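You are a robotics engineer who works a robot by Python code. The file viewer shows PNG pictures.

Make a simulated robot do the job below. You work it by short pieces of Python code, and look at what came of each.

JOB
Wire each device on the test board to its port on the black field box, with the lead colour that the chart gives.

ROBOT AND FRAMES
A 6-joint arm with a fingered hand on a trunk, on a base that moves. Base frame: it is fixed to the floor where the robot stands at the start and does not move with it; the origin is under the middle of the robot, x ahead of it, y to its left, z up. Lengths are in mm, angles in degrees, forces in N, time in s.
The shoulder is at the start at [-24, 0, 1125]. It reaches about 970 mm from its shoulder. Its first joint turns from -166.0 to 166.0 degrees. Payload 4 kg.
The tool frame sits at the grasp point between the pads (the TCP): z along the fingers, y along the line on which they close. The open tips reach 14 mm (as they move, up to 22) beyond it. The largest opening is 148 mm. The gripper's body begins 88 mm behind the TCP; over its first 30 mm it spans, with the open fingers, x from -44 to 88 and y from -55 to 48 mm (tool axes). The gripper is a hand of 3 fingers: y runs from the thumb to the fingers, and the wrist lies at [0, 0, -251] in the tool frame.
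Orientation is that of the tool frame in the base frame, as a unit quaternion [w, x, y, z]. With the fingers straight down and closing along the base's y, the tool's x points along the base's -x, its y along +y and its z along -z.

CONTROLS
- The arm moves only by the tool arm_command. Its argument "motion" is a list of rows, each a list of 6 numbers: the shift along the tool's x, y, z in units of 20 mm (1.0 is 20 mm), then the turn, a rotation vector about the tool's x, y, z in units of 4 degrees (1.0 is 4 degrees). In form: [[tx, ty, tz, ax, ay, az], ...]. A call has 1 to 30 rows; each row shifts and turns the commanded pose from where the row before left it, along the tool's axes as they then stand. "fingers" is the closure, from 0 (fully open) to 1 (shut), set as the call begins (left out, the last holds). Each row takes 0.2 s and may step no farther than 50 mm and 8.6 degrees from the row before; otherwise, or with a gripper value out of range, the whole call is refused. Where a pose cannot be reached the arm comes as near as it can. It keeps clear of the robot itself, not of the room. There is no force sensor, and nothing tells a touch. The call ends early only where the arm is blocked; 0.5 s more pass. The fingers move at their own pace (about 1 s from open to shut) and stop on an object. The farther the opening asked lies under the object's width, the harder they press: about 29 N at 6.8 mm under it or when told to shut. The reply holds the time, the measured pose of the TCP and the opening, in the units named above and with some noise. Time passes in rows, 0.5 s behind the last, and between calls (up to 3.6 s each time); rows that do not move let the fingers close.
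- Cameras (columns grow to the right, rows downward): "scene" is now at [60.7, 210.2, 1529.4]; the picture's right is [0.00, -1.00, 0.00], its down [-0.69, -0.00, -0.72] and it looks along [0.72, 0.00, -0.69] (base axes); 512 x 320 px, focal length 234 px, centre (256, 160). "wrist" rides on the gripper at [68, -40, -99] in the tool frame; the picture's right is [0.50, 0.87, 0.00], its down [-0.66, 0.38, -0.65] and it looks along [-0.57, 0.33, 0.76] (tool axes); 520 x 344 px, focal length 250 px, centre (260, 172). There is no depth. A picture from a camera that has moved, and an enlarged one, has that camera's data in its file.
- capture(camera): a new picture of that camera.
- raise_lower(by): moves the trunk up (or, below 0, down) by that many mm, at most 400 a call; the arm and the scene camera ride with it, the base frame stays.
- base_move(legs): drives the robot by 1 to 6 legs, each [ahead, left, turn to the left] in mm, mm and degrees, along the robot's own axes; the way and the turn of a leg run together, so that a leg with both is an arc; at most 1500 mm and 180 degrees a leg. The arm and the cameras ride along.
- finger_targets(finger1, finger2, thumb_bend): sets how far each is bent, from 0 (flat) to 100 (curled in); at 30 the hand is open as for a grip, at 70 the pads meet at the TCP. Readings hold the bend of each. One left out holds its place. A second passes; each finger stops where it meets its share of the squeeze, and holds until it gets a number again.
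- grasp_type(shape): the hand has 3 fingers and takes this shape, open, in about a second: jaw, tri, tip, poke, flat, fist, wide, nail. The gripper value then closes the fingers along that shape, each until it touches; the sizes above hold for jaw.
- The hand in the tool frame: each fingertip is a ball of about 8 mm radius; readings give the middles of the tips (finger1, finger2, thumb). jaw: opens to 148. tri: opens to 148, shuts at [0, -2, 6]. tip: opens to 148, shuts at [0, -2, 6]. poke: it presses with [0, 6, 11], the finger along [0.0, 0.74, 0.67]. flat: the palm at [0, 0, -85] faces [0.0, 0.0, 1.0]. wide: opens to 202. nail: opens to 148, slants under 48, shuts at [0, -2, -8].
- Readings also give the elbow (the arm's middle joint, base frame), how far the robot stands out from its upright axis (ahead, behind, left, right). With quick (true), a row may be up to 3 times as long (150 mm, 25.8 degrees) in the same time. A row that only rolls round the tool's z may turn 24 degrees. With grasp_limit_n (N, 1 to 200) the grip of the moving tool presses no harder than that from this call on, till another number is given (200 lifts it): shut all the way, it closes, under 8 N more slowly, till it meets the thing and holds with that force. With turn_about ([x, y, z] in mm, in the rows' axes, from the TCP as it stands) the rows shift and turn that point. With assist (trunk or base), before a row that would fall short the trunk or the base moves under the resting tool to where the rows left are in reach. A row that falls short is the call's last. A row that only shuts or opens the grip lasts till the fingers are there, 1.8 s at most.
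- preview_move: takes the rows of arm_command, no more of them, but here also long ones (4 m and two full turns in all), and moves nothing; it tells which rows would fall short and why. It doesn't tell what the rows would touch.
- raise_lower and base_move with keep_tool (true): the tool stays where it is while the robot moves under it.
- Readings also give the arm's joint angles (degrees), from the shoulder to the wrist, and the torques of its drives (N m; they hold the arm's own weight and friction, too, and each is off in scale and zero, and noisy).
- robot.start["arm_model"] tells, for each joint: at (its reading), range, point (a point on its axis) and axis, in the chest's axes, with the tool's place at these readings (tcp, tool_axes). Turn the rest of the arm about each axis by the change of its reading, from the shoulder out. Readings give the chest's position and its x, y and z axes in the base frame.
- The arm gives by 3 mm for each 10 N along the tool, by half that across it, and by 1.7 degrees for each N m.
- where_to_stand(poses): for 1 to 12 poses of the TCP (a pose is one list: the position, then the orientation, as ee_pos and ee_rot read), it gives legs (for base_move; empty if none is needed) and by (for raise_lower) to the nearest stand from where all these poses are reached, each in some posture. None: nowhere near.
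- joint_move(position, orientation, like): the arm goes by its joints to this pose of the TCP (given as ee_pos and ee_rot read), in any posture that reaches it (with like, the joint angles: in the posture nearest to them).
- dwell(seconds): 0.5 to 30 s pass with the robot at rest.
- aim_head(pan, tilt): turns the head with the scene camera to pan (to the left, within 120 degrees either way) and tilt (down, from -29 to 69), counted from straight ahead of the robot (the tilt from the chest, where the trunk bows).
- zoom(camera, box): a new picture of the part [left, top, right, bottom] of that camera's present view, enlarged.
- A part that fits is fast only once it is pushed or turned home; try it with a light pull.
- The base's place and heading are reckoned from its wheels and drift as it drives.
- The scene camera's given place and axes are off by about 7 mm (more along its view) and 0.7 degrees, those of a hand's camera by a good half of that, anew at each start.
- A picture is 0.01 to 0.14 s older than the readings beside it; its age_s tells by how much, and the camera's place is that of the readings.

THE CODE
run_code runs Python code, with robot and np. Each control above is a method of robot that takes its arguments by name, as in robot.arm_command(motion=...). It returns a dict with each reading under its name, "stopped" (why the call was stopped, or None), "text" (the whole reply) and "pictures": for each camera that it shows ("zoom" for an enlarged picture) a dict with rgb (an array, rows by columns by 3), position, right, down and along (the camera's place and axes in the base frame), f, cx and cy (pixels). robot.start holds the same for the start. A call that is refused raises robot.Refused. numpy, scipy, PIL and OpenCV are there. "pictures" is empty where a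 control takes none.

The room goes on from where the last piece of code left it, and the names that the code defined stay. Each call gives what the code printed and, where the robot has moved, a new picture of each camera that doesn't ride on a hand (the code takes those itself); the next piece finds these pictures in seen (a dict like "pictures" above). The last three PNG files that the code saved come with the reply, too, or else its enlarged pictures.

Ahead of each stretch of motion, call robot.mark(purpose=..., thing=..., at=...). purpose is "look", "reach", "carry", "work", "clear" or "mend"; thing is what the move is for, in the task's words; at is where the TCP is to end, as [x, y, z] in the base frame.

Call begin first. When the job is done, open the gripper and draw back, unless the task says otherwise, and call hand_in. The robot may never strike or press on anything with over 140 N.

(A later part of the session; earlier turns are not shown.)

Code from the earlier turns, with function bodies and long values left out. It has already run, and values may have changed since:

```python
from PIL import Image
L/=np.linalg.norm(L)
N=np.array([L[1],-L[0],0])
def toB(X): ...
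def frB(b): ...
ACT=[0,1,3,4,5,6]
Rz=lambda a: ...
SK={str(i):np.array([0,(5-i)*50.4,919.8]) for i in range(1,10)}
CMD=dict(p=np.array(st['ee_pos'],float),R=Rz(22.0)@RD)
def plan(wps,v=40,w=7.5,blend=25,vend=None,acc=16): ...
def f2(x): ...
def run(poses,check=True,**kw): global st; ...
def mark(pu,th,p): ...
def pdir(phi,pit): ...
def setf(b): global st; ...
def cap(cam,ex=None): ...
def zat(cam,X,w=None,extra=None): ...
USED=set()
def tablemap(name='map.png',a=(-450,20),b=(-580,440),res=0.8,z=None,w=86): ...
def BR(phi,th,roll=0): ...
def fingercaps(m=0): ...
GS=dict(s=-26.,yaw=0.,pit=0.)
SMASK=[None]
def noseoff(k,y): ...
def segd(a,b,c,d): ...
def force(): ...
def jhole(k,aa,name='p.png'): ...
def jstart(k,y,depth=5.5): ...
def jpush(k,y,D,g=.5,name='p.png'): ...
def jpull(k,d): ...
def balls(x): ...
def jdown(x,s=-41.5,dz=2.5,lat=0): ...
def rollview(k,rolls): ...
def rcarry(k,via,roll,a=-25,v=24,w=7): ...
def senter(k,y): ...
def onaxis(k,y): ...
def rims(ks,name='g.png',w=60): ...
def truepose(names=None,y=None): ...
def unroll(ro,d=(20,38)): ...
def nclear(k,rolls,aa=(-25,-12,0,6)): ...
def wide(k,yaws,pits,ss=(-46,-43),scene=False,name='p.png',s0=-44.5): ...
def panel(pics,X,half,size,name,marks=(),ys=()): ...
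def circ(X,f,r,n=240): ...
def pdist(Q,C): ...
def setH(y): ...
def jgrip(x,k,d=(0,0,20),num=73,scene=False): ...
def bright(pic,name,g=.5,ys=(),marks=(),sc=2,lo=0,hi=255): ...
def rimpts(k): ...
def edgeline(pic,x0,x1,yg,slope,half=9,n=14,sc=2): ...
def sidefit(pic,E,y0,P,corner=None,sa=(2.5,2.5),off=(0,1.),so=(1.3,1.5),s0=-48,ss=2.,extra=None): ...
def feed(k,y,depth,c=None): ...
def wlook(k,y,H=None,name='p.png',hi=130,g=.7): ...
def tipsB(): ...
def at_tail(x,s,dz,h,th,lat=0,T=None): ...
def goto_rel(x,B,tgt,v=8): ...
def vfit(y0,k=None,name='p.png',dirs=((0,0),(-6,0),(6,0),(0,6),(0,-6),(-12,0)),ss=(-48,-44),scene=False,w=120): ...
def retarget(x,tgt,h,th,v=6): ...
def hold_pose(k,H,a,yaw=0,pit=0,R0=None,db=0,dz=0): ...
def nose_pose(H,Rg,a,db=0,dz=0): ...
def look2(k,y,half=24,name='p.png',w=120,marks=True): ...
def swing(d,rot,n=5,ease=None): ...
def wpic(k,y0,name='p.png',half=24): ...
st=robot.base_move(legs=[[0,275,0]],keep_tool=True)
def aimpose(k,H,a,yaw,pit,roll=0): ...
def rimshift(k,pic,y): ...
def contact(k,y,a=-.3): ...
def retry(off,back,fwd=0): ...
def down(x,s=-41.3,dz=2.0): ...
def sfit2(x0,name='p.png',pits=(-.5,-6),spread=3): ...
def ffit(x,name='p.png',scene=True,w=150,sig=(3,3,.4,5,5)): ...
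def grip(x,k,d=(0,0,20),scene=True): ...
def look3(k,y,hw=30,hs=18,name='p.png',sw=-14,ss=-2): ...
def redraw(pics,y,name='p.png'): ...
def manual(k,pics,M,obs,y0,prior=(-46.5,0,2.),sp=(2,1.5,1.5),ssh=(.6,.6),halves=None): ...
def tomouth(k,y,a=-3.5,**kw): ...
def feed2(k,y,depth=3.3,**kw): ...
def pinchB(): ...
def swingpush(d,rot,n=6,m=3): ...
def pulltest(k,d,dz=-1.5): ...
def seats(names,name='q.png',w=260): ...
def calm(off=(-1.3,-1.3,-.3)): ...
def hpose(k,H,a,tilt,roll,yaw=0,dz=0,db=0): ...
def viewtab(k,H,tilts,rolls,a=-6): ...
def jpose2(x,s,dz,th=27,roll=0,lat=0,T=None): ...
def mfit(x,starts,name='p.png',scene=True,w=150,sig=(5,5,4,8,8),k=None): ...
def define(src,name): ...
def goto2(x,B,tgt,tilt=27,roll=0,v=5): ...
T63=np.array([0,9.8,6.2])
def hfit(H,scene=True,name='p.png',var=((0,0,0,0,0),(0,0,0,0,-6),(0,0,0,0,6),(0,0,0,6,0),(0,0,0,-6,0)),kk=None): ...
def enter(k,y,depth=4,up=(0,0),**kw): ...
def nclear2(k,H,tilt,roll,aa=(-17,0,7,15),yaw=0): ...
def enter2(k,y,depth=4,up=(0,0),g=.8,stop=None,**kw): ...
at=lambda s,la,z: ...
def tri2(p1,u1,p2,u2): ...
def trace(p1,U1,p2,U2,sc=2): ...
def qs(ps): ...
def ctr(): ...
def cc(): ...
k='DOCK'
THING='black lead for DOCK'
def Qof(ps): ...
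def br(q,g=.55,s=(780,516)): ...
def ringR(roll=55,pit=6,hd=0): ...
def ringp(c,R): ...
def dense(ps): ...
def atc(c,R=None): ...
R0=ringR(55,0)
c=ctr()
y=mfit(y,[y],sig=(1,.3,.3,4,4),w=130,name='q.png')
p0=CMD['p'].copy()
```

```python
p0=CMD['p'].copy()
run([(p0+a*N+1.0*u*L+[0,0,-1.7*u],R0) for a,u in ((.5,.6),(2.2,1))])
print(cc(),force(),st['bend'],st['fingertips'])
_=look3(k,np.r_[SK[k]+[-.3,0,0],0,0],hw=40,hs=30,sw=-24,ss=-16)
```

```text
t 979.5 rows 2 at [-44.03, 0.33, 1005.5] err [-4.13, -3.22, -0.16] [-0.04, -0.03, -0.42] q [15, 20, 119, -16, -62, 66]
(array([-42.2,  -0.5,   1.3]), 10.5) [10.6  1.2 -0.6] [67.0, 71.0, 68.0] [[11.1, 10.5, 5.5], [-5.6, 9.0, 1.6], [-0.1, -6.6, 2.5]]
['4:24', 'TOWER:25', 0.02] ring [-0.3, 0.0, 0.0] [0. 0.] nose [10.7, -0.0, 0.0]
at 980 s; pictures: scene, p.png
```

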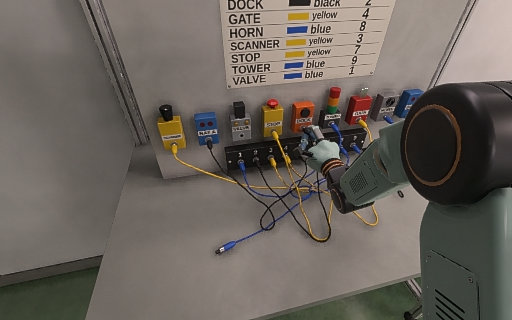

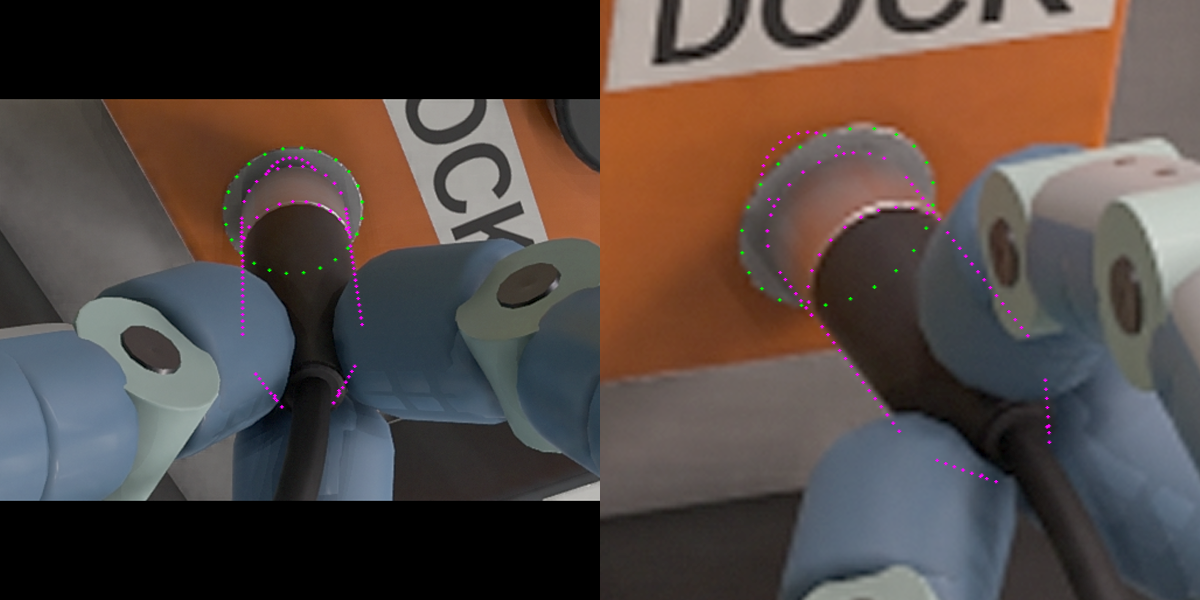

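```python
p0=CMD['p'].copy()
run([(p0+2.5*N+[0,0,-.5],R0)])
print(cc(),force())
_=look3(k,np.r_[SK[k]+[-.3,0,0],0,0],hw=40,hs=30,sw=-24,ss=-16,name='q.png')
setf([63,63,63]);c0=ctr();print(c0)
run(plan([atc((-26,-.6,.2))],v=6));print(ctr())
GS['tq']=np.array(st['joint torques'])
setf([69.5,69.5,68.6]);print(cc(),force())
_=look3(k,np.r_[SK[k]+[-.3,0,0],0,0],hw=40,hs=30,sw=-24,ss=-16)
```

```text
t 980.2 rows 1 at [-43.95, 1.6, 1004.7] err [-6.2, -2.23, -0.74] [0.05, -0.02, -0.44] q [15, 20, 119, -16, -62, 66]
(array([-41.4,  -0.6,   1.2]), 10.5) [14.7  1.2  0.1]
['4:24', 'TOWER:25', 0.01] ring [-0.3, 0.0, 0.0] [0. 0.] nose [10.7, -0.0, 0.0]
bend [63.0, 63.0, 63.0] tips [[18.2, 10.6, 5.6], [-18.2, 11.1, 6.1], [-0.6, -21.0, 6.0]] 
[-32.6   1.2  -3.9]
t 982.0 rows 2 at [-31.66, 1.09, 1006.8] err [-1.41, -1.4, -1.87] [0.1, 0.12, -0.33] q [15, 20, 117, -16, -60, 66]
[-27.3  -0.7   0.2]
bend [67.0, 67.0, 68.0] tips [[11.1, 6.1, 8.1], [-10.9, 6.9, 8.5], [0.6, -13.7, 5.7]] 
(array([-25.9,  -0.1,  -0.1]), 13.1) [ 2.  -0.2 -0.1]
['4:25', 'TOWER:25', 0.02] ring [-0.3, 0.0, 0.0] [0. 0.] nose [10.7, -0.0, 0.0]
at 983 s; pictures: scene, q.png, p.png
```

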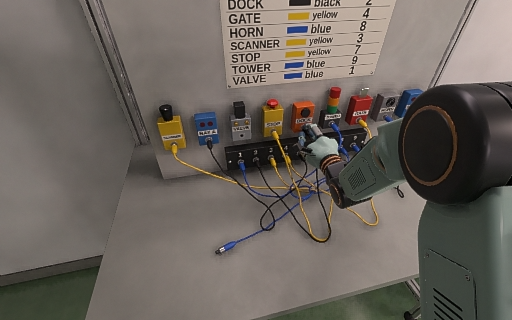

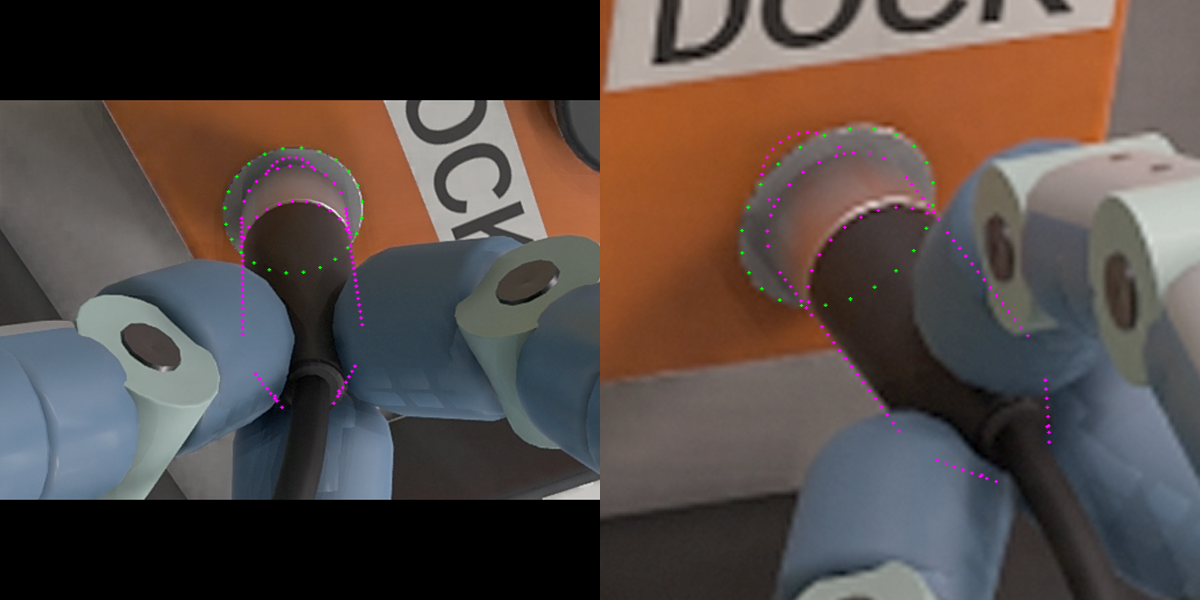

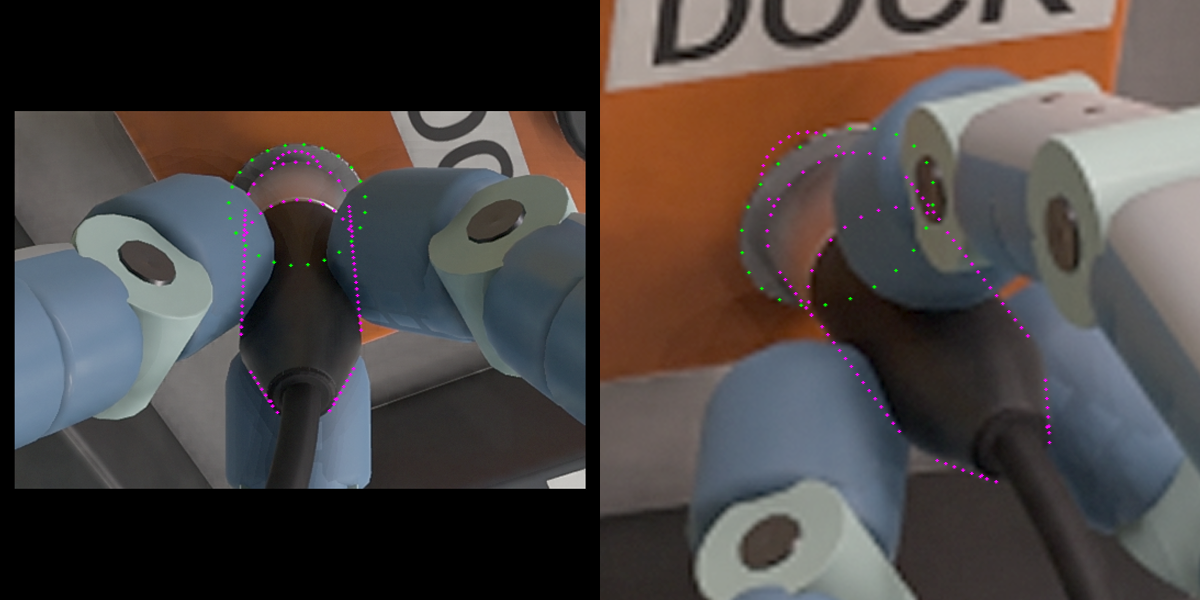

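```python
p0=CMD['p'].copy();mark('work',THING,p0-6*N)
run(plan([(p0-6*N,R0)],v=4))
print(cc(),force())
_=look3(k,np.r_[SK[k]+[-.3,0,0],0,0],hw=40,hs=30,sw=-24,ss=-16)
xB=sfit2([-274,314,107],name='q.png')
tablemap()
```

```text
t 984.1 rows 2 at [-33.46, 0.09, 1007.0] err [3.47, -1.62, -1.74] [0.12, -0.03, -0.33] q [15, 20, 118, -16, -61, 66]
(array([-28.2,   0.1,   0.5]), 13.3) [-9.2  0.9 -0.6]
['4:25', 'TOWER:25', 0.02] ring [-0.3, 0.0, 0.0] [0. 0.] nose [10.7, -0.0, 0.0]
[-273.87, 314.32, 857.19, 107.43, -0.06] [2928, 2928, 2928, 2928] tail [-260.69, 272.34, 857.24]
at 984 s; pictures: scene, p.png, q.png, map.png
```

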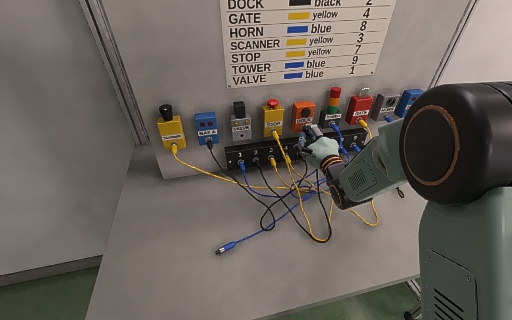

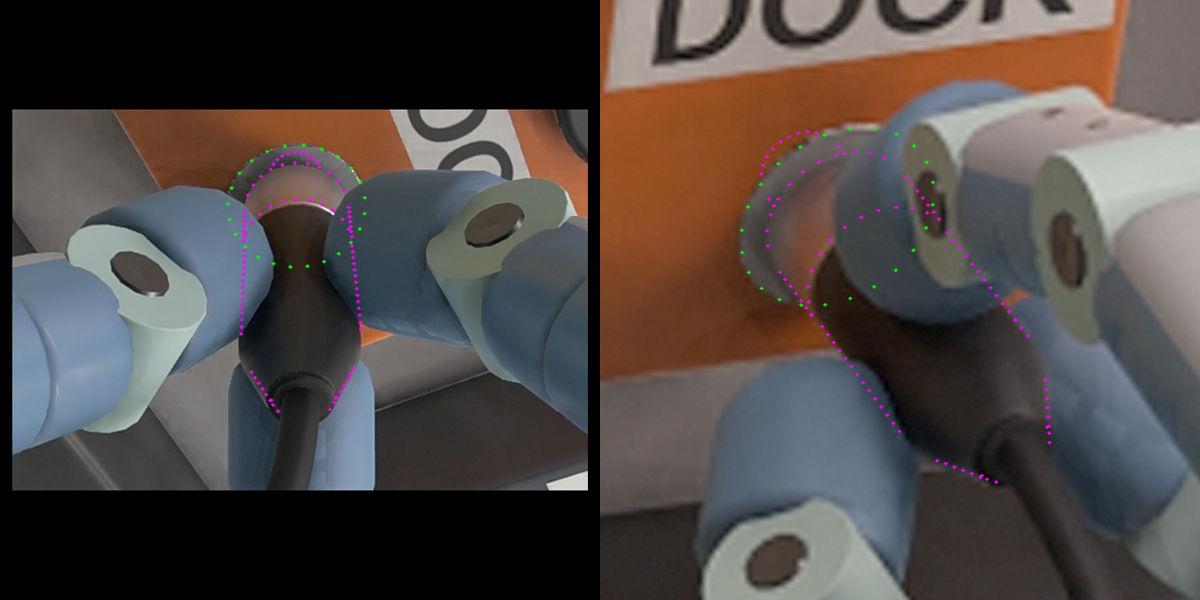

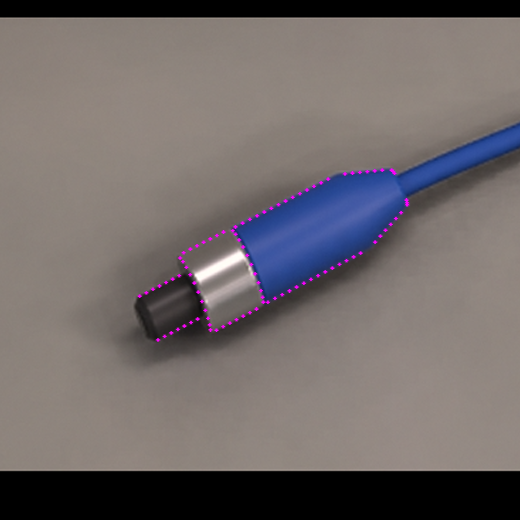

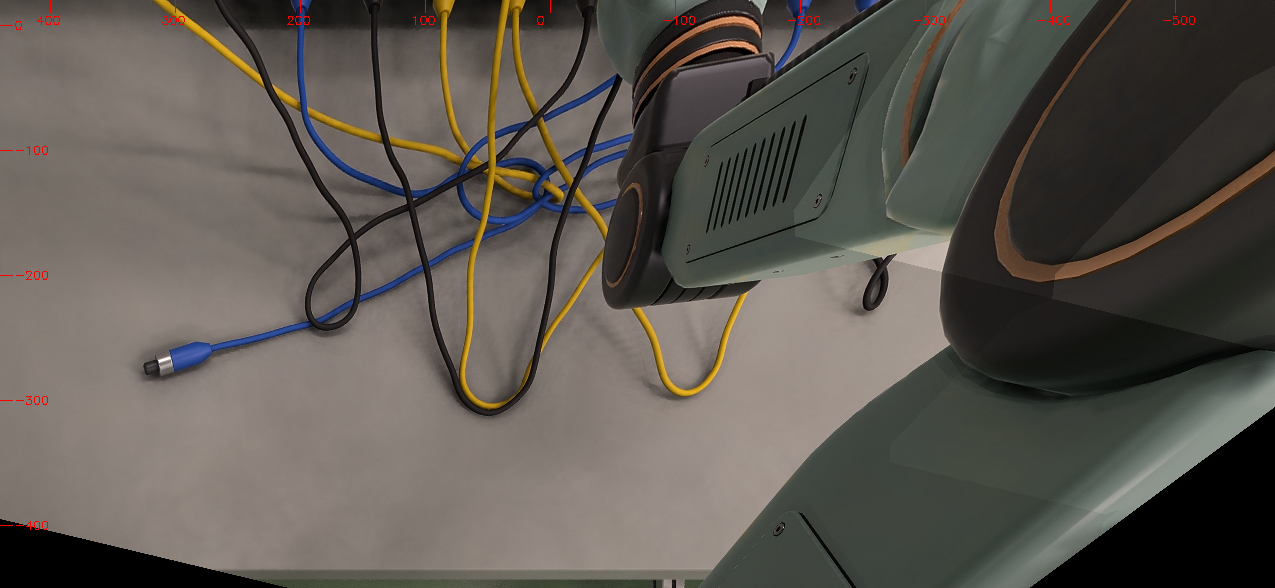

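```python
USED.add('DOCK')
S=cap('scene')
ims=[]
for X,w_ in (((-125,15,862),52),((-215,150,856),60)):
    Z=zat('scene',frB(np.array(X,float)),w_,None);ims.append(br(Z,.75,(960,600)))
Image.fromarray(np.vstack(ims)).save('p.png')
```

```text
at 984 s; pictures: p.png
```

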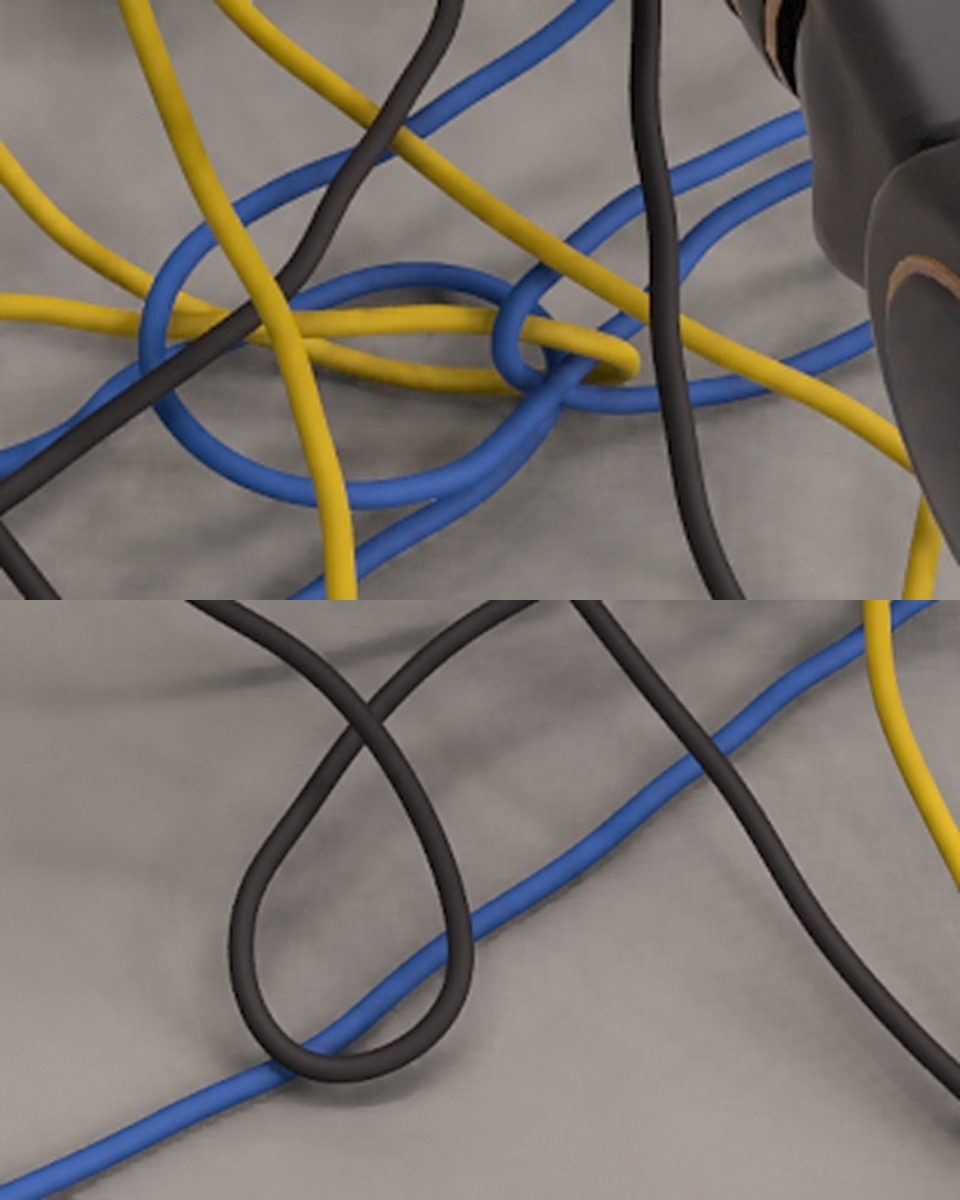

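```python
x=xB.copy();x[4]=0
pg,Rg=jpose2(x,-25,3.3,27,0,T=T63);pg=pg+.5*N+1.4*L;ph=pg+[0,0,16]
c0=ctr()
w1=[atc((-52,0,6)),atc((-72,0,28)),atc((-84,0,52),ringR(50,8))]
ps1=plan(w1,v=22,blend=8);qs(ps1)
sv=dict(CMD);stq=st['joint angles']
Q1=Qof(ps1);CMD['p'],CMD['R']=ps1[-1]
qq=np.array(stq,float);qq[ACT]=Q1[-1,:6];st['joint angles']=qq.tolist()
best=[]
def mk(h1,h2): return [(frB([-120,15,1075]),BR(h1,66,0)@Rz(25)),(frB([-160,45,1070]),BR(h2,40,0)@Rz(-5)),(frB([-250,215,1020]),BR(55,27,0)),(ph+[0,0,50],Rg),(ph,Rg)]
for h1 in np.arange(-16,-3,1.):
  for h2 in np.arange(-14,0,1.):
    ps=plan(mk(h1,h2),v=42,blend=22);Q=Qof(dense(ps[:10]));best.append((np.abs(np.diff(Q[:,3])).max(),h1,h2))
best.sort();print(best[:3]);_,h1,h2=best[0];w2=mk(h1,h2);ps2=plan(w2,v=42,blend=22);qs(ps2)
CMD.update(sv);st['joint angles']=stq
print([j['range'] for j in robot.start['arm_model']['joints']] if 'joints' in robot.start['arm_model'] else robot.start['arm_model'])
Image.open('p.png').resize((240,300)).save('p.png')
```

```text
[[16, 19, 120, -17, -62, 67, 0], [16, 16, 123, -18, -62, 67, 0], [17, 12, 125, -19, -60, 68, 0], [18, 6, 125, -23, -51, 69, 0], [18, 4, 125, -26, -46, 70, 0]]
[(np.float64(8.488971554340317), np.float64(-11.0), np.float64(-14.0)), (np.float64(10.187654043319085), np.float64(-12.0), np.float64(-12.0)), (np.float64(13.0039912000473), np.float64(-14.0), np.float64(-7.0))]
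[[18, 3, 125, -25, -44, 68, 0], [17, 1, 125, -25, -38, 65, 0], [15, -2, 125, -22, -30, 59, 0], [13, -4, 124, -16, -22, 48, 0], [10, -6, 123, -3, -14, 31, 0], [10, -8, 121, -1, -6, 23, 0], [9, -9, 118, 1, 3, 17, 0], [8, -9, 116, -4, 11, 17, 0], [7, -9, 113, -7, 19, 15, 0], [6, -9, 110, -9, 26, 12, 0], [5, -9, 110, -3, 29, 1, 0], [5, -10, 112, 5, 30, -13, 0], [5, -11, 113, 12, 32, -24, 0], [5, -11, 113, 18, 34, -35, 0], [4, -11, 113, 22, 37, -44, 0], [3, -11, 113, 25, 41, -51, 0], [2, -10, 113, 26, 44, -57, 0], [1, -9, 112, 27, 47, -63, 0], [-1, -8, 112, 28, 50, -68, 0], [-2, -6, 111, 29, 52, -75, 0], [-2, -3, 110, 30, 54, -83, 0], [-3, -1, 109, 31, 56, -90, 0], [-3, 2, 108, 31, 57, -96, 0], [-4, 4, 107, 31, 59, -102, 0], [-6, 7, 105, 30, 61, -108, 0], [-7, 10, 103, 29, 62, -113, 0], [-8, 13, 104, 29, 60, -116, 0], [-7, 14, 105, 30, 58, -118, 0], [-7, 15, 105, 30, 57, -119, 0]]
{'at': [25.93, -6.45, 0.0, 75.71, 3.42, 103.85, -114.92], 'range': [[-164.0, 164.0], [-84.0, 118.0], [0.0, 0.0], [2.0, 147.0], [-164.0, 164.0], [-115.0, 115.0], [-172.0, 172.0]], 'point': [[30.0, 0.0, -167.5], [30.0, 0.0, 0.0], [18.7, 5.5, 111.6], [26.1, 1.9, 376.3], [107.0, -37.5, 451.0], [304.7, -133.6, 534.3], [314.0, -133.6, 464.9]], 'axis': [[0.0, 0.0, -1.0], [0.4373, 0.8993, 0.0], [0.0, 0.0, 0.0], [0.4373, 0.8993, 0.0], [0.841, -0.409, 0.3542], [0.4175, 0.9069, 0.0557], [0.1327, -0.0002, -0.9912]], 'slides': [False, False, False, False, False, False, False], 'tcp': [337.9, -133.6, 285.8], 'tool_axes': [[-0.9912, -0.0001, -0.1327], [0.0, 1.0, -0.0002], [0.1327, -0.0002, -0.9912]]}
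at 984 s; pictures: p.png
```

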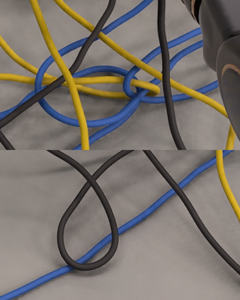

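```python
mark('clear',THING,w1[-1][0])
setf([54,54,53])
run(ps1);print(ctr())
k='VALVE';THING='blue lead for VALVE'
mark('reach',THING,pg)
setf([58,58,100])
run(ps2)
setf([63,63,None])
x=mfit(x,[x,x+[1.5,0,0,0,0],x+[-1.5,0,0,0,0],x+[0,1.5,0,0,0],x+[0,-1.5,0,0,0]],sig=(4,4,.5,3,.5))
```

```text
bend [56.0, 56.0, 53.0] tips [[29.5, 16.8, 6.2], [-29.9, 16.7, 6.3], [1.1, -39.3, 6.3]] 
t 986.5 rows 5 at [-92.98, -0.84, 1061.4] err [-0.92, -2.64, -0.5] [0.08, 0.16, -0.29] q [18, 4, 125, -25, -46, 69]
[-87.   -0.3  51.7]
bend [57.0, 57.0, 100.0] tips [[27.8, 15.8, 6.0], [-27.8, 15.8, 5.6], [-0.7, 25.9, -32.8]] 
t 994.0 rows 29 at [-262.59, 280.53, 873.7] err [-0.26, -1.23, -2.67] [-0.07, 0.2, -0.13] q [-7, 16, 105, 30, 57, -119]
bend [63.0, 63.0, 100.0] tips [[18.4, 9.8, 5.8], [-17.6, 10.4, 5.5], [-0.1, 28.3, -37.0]] 
[] [-273.78, 314.3, 857.01, 106.88, -0.5] [3671, 3671, 3671, 3671, 3671] balls [[-25.4, 17.8, 17.2], [-24.8, -18.2, 17.6]] hand-cmd [-0.09, -1.3, -2.47]
at 995 s; pictures: scene, p.png
```

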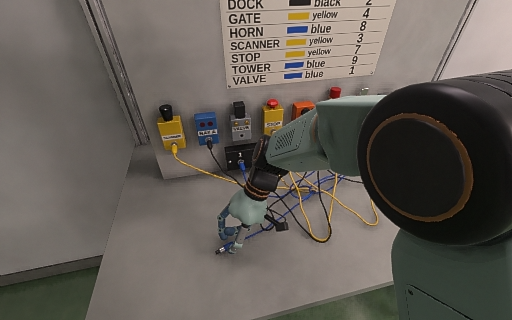

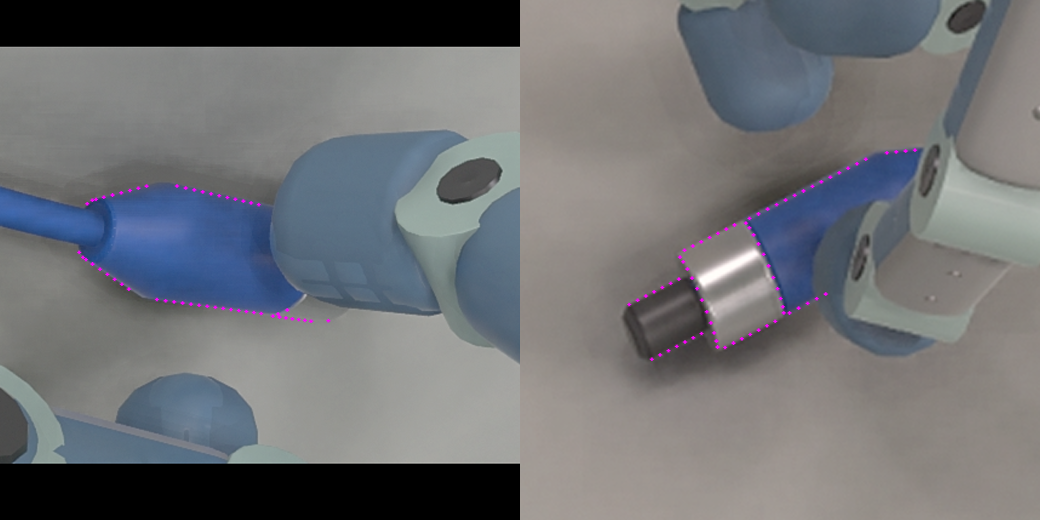

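```python
B=GS['B'].mean(0)
Rp=BR(x[3],27,0);T=np.array([0,3.,3.5])
f=pdir(x[3],0);Pp=frB(x[:3])-26*f+[0,0,3.5];pp=Pp-Rp@T
He=((frB(x[:3])-pp)@Rp,f@Rp)
viewtab(k,He,(26,),(-16,-10,-4,2,8,12,16,22))
GS['tq']=np.array(st['joint torques'])
goto2(x,B,(-25,0,3.2))
print(f2(toB(CMD['p'])))
x=mfit(x,[x],sig=(3,3,.5,3,.5))
```

```text
26 -16 [-8, -9, -10, -10] [-17, 21, 73, -30, 56, 25] 0.0 front -25
26 -10 [-8, -8, -9, -10] [-14, 19, 74, -22, 53, 21] 0.0 front -25
26 -4 [-5, -5, -5, -6] [-12, 18, 75, -14, 51, 17] 0.0 front -25
26 2 [-1, -2, -2, -4] [-9, 18, 76, -5, 49, 12] 0.0 front -25
26 8 [2, 1, 0, -1] [-6, 17, 77, 4, 47, 6] 0.0 front -25
26 12 [4, 3, 2, 1] [-4, 17, 78, 11, 47, 1] 0.0 front -25
26 16 [4, 4, 4, 2] [-3, 17, 79, 17, 47, -3] 0.0 front -25
26 22 [2, 3, 5, 5] [0, 17, 80, 27, 47, -9] 0.0 front -25
t 995.8 rows 3 at [-261.29, 280.55, 862.0] err [0.79, -0.77, -1.49] [-0.14, 0.09, -0.18] q [-7, 17, 106, 31, 55, -120]
F [ 0.   0.8 -1.5] [[18.4, 9.8, 5.8], [-17.6, 10.4, 5.5], [-0.1, 28.3, -37.0]] [63.0, 63.0, 99.0]
[-262.73, 280.74, 863.35]
[] [-273.75, 314.33, 857.15, 107.78, -0.56] [4050] balls [[-24.6, 17.4, 3.8], [-24.9, -18.6, 4.2]] hand-cmd [0.79, -0.77, -1.49]
at 996 s; pictures: scene, p.png
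```

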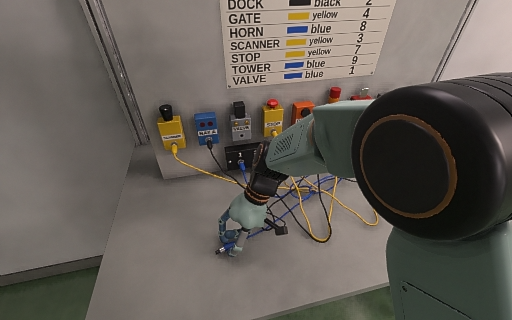

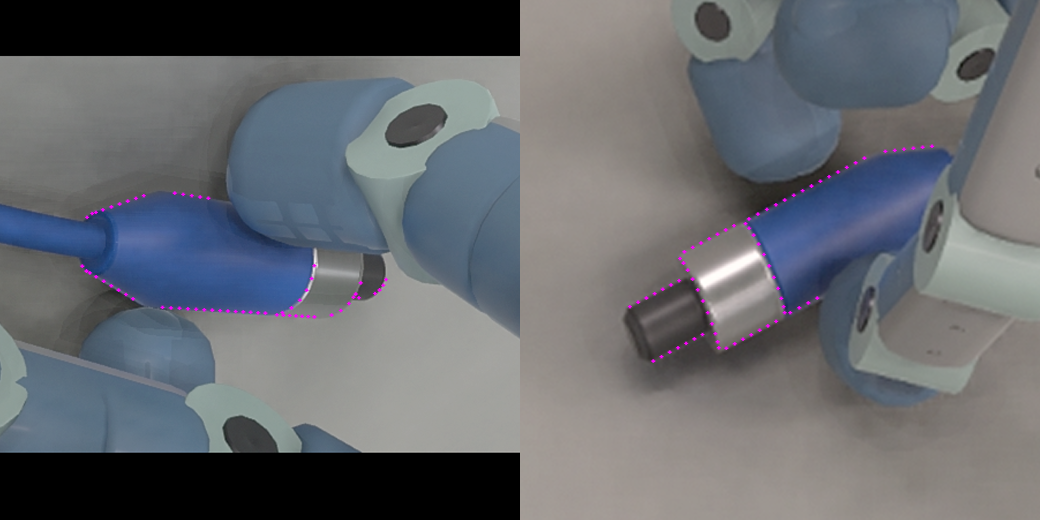

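```python
B=GS['B'].mean(0)
goto2(x,B,(-25,-.1,B[2]-.6))
print(f2(toB(CMD['p'])))
setf([66.5,66.5,None]);print(force())
x=mfit(x,[x],sig=(3,3,1,3,2))
```

```text
t 996.5 rows 1 at [-262.78, 278.45, 860.5] err [0.13, -1.74, -1.51] [-0.08, 0.23, -0.18] q [-7, 17, 106, 31, 55, -120]
F [-0.4 -0.  -0.5] [[17.5, 10.6, 6.0], [-17.6, 10.4, 5.5], [-0.1, 28.3, -37.0]] [63.0, 63.0, 99.0]
[-262.94, 280.45, 862.75]
bend [65.0, 67.0, 99.0] tips [[15.0, 7.3, 5.2], [-12.3, 8.3, 3.8], [-0.1, 28.3, -37.0]] 
[-0.1 -0.7 -2.1]
[] [-278.26, 311.72, 856.47, 120.54, -0.35] [3052] balls [[-24.2, 16.2, 3.8], [-30.0, -10.5, 5.3]] hand-cmd [0.02, -1.63, -1.11]
at 998 s; pictures: scene, p.png
```

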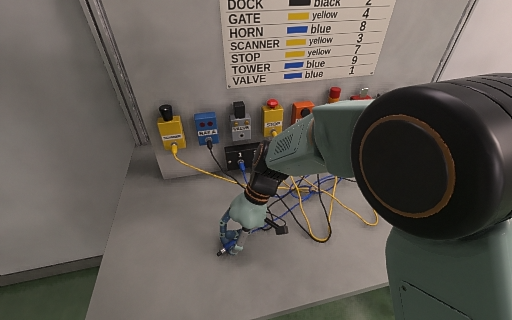

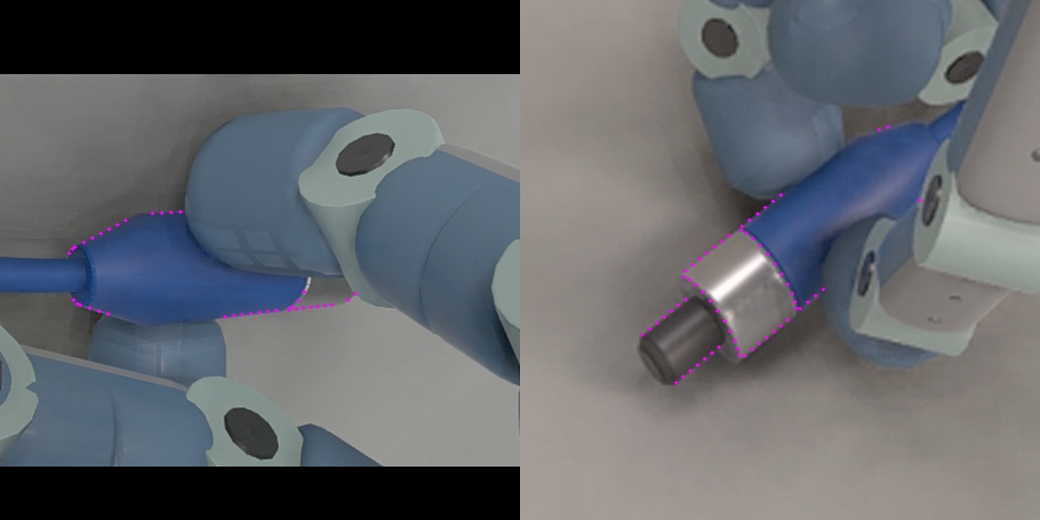

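```python
mark('mend',THING,CMD['p'])
setf([63,63,None]);print(force())
x=mfit(x,[x,np.r_[xB[:4],0],(x+np.r_[xB[:4],0])/2],sig=(3,3,.3,5,.5))
```

```text
bend [63.0, 62.0, 100.0] tips [[17.8, 10.6, 6.0], [-19.4, 11.8, 7.3], [-0.1, 28.3, -37.0]] 
[-0.  -0.3 -0.2]
[] [-275.88, 314.58, 856.76, 110.42, 0.27] [4230, 4229, 1510] balls [[-25.1, 17.5, 4.3], [-25.3, -19.7, 3.6]] hand-cmd [0.07, -1.73, -1.29]
at 1000 s; pictures: scene, p.png
```

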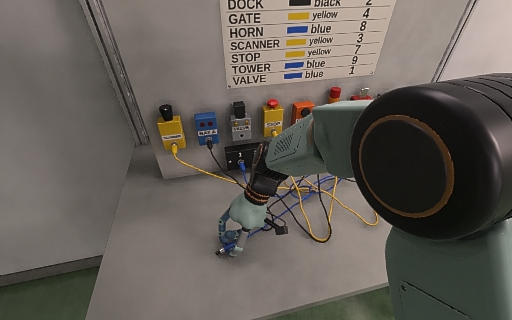

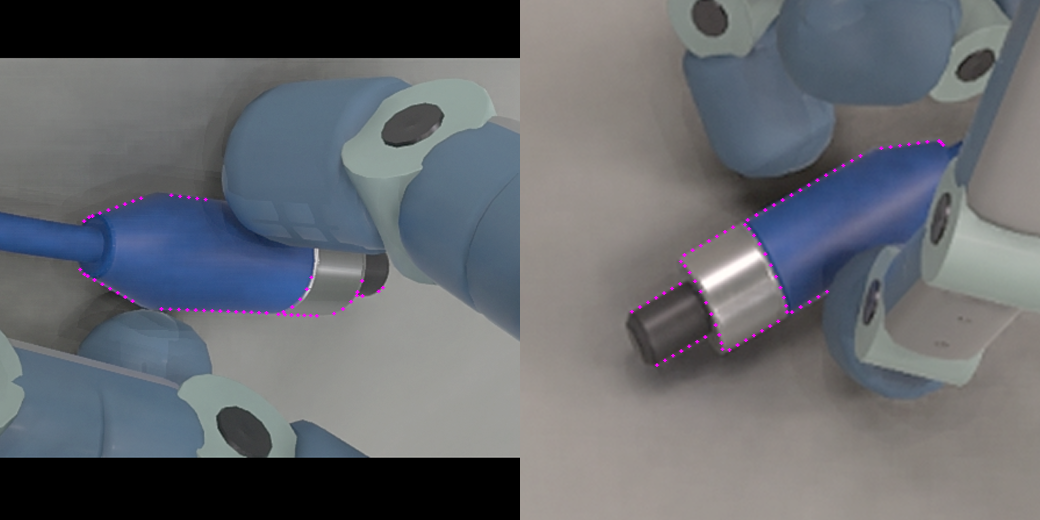

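```python
B=GS['B'].mean(0);B[1]+=.6
goto2(x,B,(-24.5,0,B[2]+.55))
print(f2(toB(CMD['p'])))
setf([66.5,66.5,None]);print(force())
x=mfit(x,[x,x+[0,0,0,8,0]],sig=(3,3,1,3,2))
```

```text
t 1000.2 rows 1 at [-263.54, 280.05, 861.7] err [-0.55, -1.43, -1.17] [-0.14, 0.05, -0.28] q [-8, 17, 105, 30, 56, -122]
F [-0.1 -0.1 -0.1] [[17.8, 10.6, 6.0], [-17.0, 9.2, 4.8], [-0.1, 28.3, -37.0]] [63.0, 64.0, 100.0]
[-263.1, 281.07, 863.3]
bend [66.0, 67.0, 100.0] tips [[14.9, 7.4, 5.8], [-12.9, 5.0, 4.9], [-0.1, 28.3, -37.0]] 
[ 0.8  0.1 -2.6]
[] [-275.97, 312.92, 858.24, 108.51, 2.42] [1454, 1073] balls [[-26.3, 14.0, 4.0], [-28.1, -13.9, 3.7]] hand-cmd [-0.59, -1.18, -0.37]
at 1002 s; pictures: scene, p.png
```

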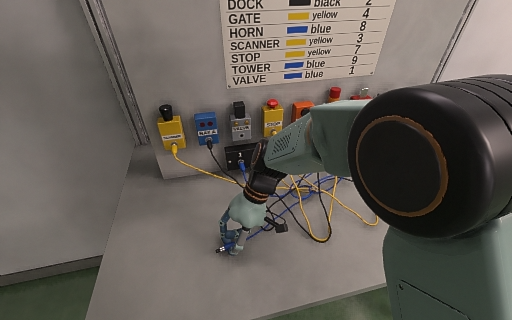

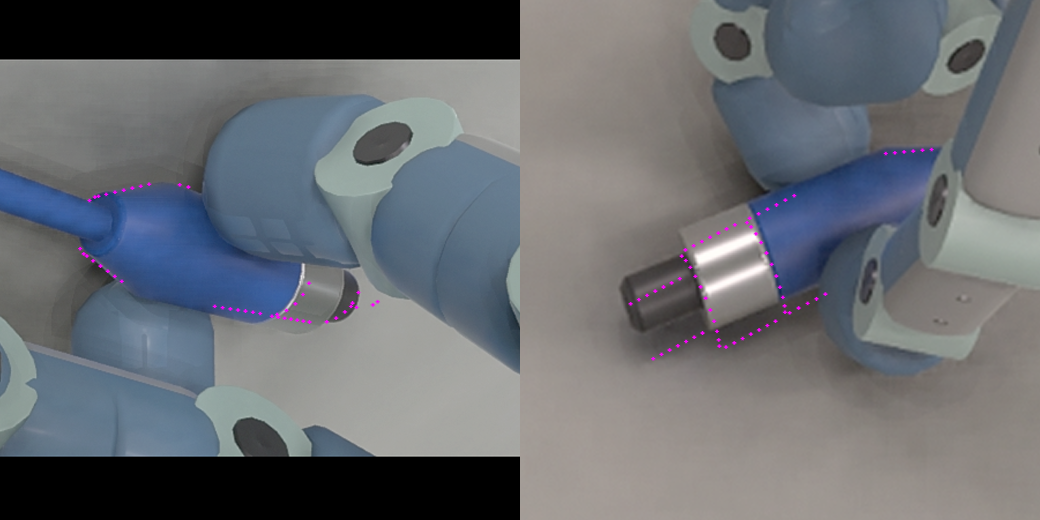

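```python
def around(x,dh,dp=0,s=-27):
    P=frB(x[:3])+s*pdir(*x[3:5]);return np.r_[toB(P-s*pdir(x[3]+dh,x[4]+dp)),x[3]+dh,x[4]+dp]
x0=np.r_[x[:2],857.2,x[3],0]
x=mfit(x,[around(x0,d,p_) for d in (-4,-7,-10,-13) for p_ in (0,3)],sig=(3,3,1,4,3))
```

```text
[] [-271.69, 313.11, 857.34, 101.13, -0.21] [3361, 3361, 3361, 3361, 3361] balls [[-27.4, 14.7, 3.7], [-25.5, -13.1, 3.4]] hand-cmd [-0.59, -1.18, -0.37]
at 1002 s; pictures: p.png
```

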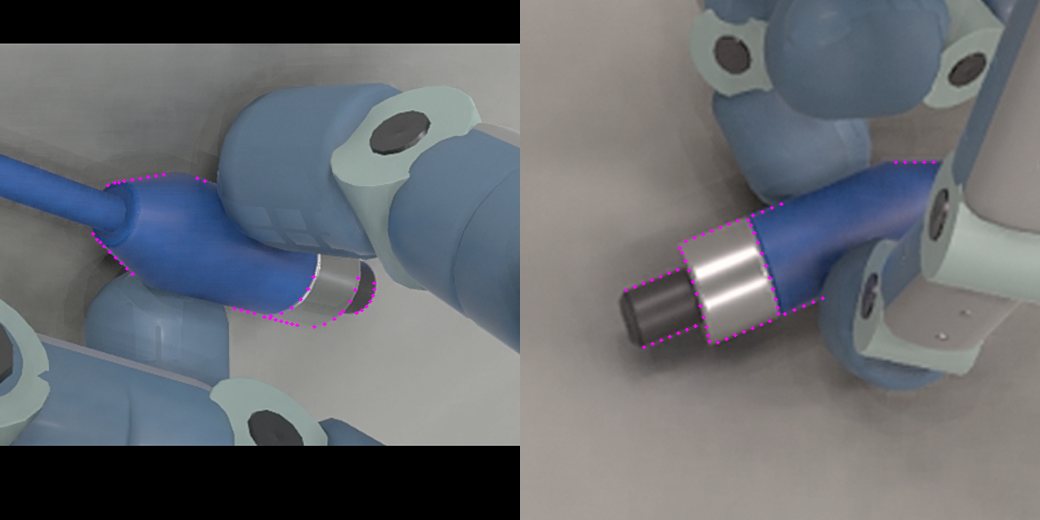

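```python
setf([100,100,None]);print(force())
x=mfit(x,[around(x,d,p_) for d in (0,-5,5,-10,10) for p_ in (0,)],sig=(3,3,1.5,5,4))
p,R,ex,ks=truepose(None,x);f=pdir(*x[3:5])@R;H=((frB(x[:3])-p)@R,f)
print('in hand: yaw %.1f tilt %.1f'%(np.degrees(np.arcsin(f[0])),np.degrees(np.arctan2(f[2],f[1]))))
```

```text
bend [69.0, 69.0, 100.0] tips [[10.8, 2.4, 2.6], [-14.0, 2.1, 2.6], [0.3, 28.2, -39.2]] 
[ 0.4 -2.  -3.4]
[] [-270.95, 309.73, 856.69, 107.17, -0.56] [2552, 2423, 1970, 1379, 233] balls [[-27.5, 12.8, 4.5], [-26.5, -12.0, 4.3]] hand-cmd [-0.65, -0.73, -0.67]
in hand: yaw -2.9 tilt 27.6
at 1003 s; pictures: scene, p.png
```

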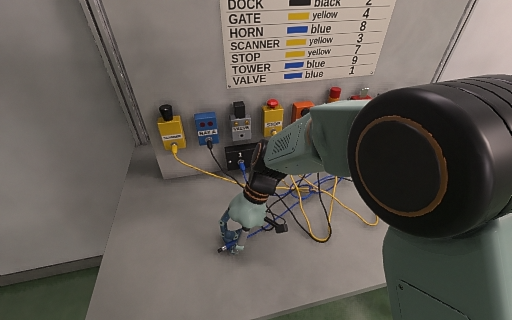

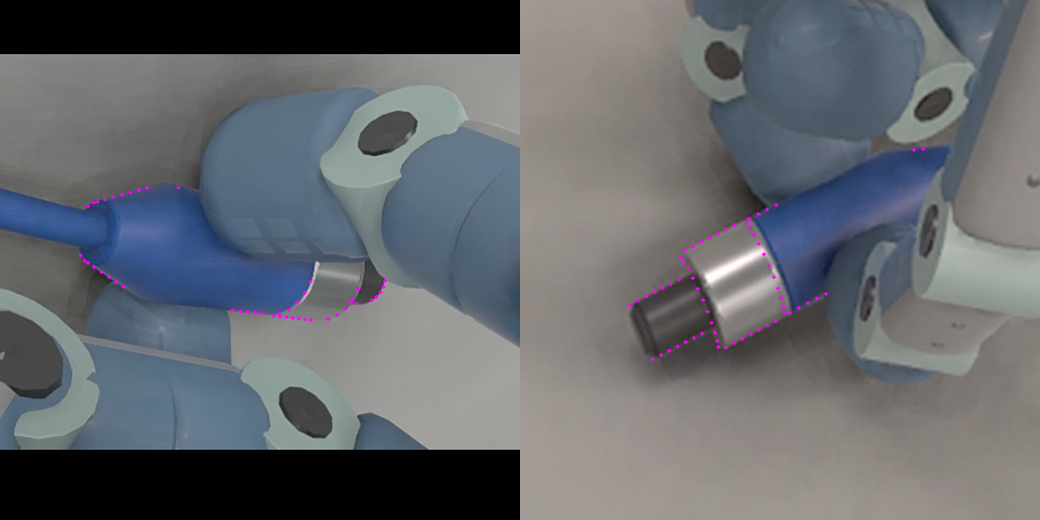

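```python
pe,Re=hpose(k,H,-19,26,14,0)
w=[(CMD['p']+[0,0,20]-14*N-5*L,CMD['R']),(frB([-305,238,920]),BR(92,27,0)),(frB([-255,188,988]),BR(48,27,4)),(frB([-165,188,1016]),BR(12,26,11)),(pe-30*N+[0,0,2],Re),(pe,Re)]
ps=plan(w,v=40,blend=18);Q=Qof(ps);print(len(ps),Q.min(0).round(),Q.max(0).round())
assert Q[:,6].max()<1
mark('carry',THING,pe)
run(ps)
y=hfit(H,kk=k,var=((0,0,0,0,0),(0,0,1.5,0,6),(0,0,1.5,8,6),(0,0,1.5,16,6),(0,0,1.5,8,14),(0,0,1.5,16,14),(0,0,2,0,16),(0,0,2,24,10)),name='q.png')
pics,M=look3(k,y)
```

```text
19 [  -7.   -6.   81.   14.   43. -121.    0.] [  3.  16. 117.  35.  58.  -0.   0.]
t 1006.9 rows 19 at [-60.94, 200.37, 1013.6] err [-0.18, -1.39, -1.7] [0.01, 0.13, -0.03] q [-4, 15, 82, 14, 45, 0]
[] [-32.48, 202.41, 1007.28, 3.28, -1.92] [2222, 2220, 2219, 2214, 1617] balls [[-24.4, 11.3, 6.8], [-25.5, -13.5, 0.9]] hand-cmd [-0.18, -1.39, -1.7]
in hand: yaw 2.8 tilt 28.5 [[11.5, 1.8, 2.9], [-14.0, 2.1, 2.6]] [70.0, 69.0, 100.0]
[] ring [-32.43, 2.4, -0.72] [ 3.3 -1.9] nose [-21.46, 3.03, -1.09]
at 1007 s; pictures: scene, q.png, p.png
```

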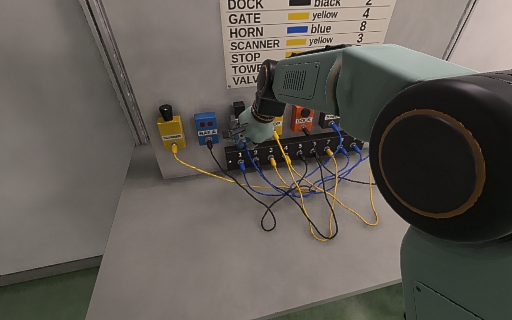

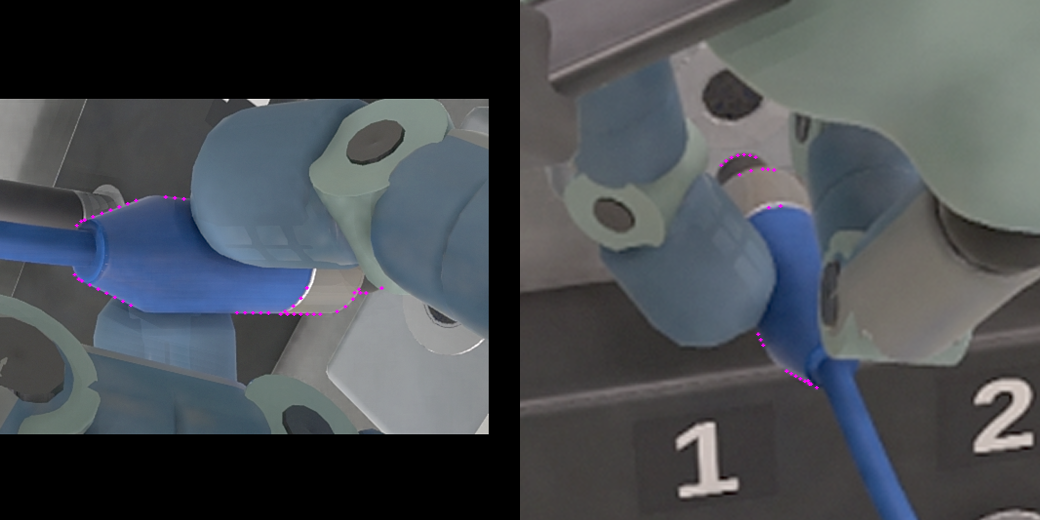

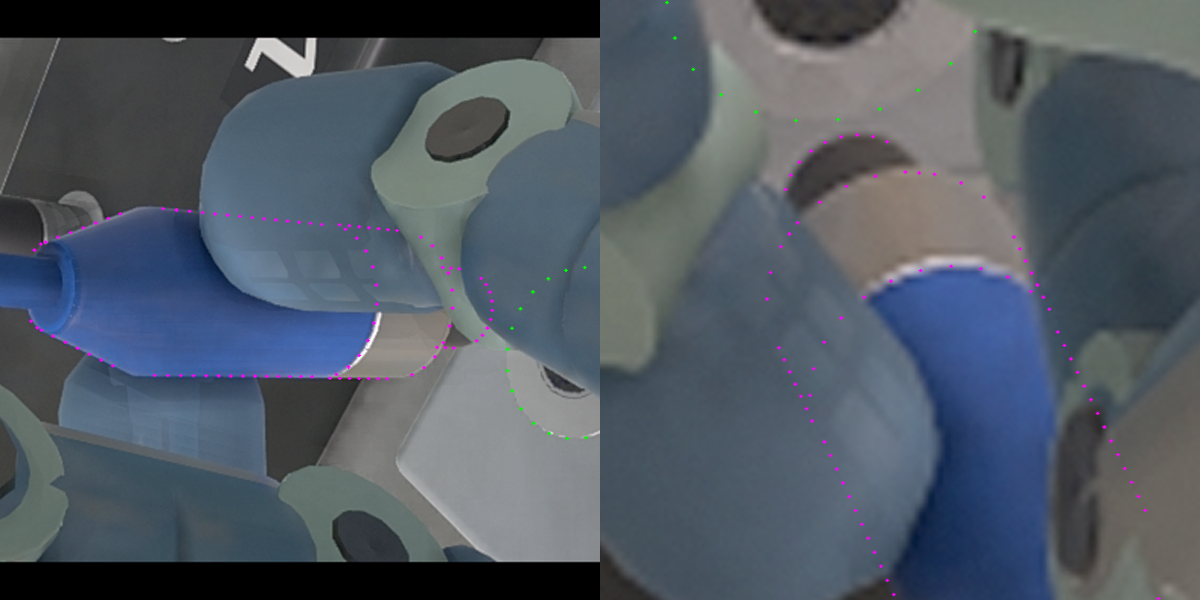

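```python
y0,pics,M=enter2(k,y,4.5,(0,.4))
y=hfit(GS['H'],kk=k,var=((0,0,0,0,0),(0,0,1,0,5),(0,0,1,0,-5),(3,0,0,0,0),(0,0,1,4,0),(0,0,1,-4,0)),name='q.png');print(f2(noseoff(k,y)))
print('thumb',toB(fingercaps(0)[-1][1])-SK[k])
```

```text
t 1008.1 rows 5 at [-35.14, 199.41, 1013.4] err [-0.75, -1.44, -2.33] [0.16, 0.39, -0.25] q [-4, 18, 78, 12, 44, 4]
[[9.5, 0.7, 1.5], [-14.5, 1.5, 1.8], [-0.3, 27.8, -40.2]] [71.0, 69.0, 100.0] F [ 2.1 -0.4  1. ]
['1:20', 0.0] ring [-7.36, -0.05, -0.5] [ 0.4 -0.7] nose [3.64, 0.04, -0.63]
['1:21', 0.0] [-8.17, 199.97, 1007.02, 0.89, 3.19] [1874, 1871, 1871, 1656, 1628] balls [[-24.8, 9.5, 9.2], [-25.7, -13.8, 3.4]] hand-cmd [-1.02, -1.22, -2.55]
in hand: yaw 4.2 tilt 24.9 [[9.5, 0.7, 1.5], [-14.5, 1.5, 1.8]] [71.0, 69.0, 100.0]
[2.86, 0.13, -0.36]
thumb [-29.2 -13.   52.6]
at 1008 s; pictures: scene, p.png, q.png
```

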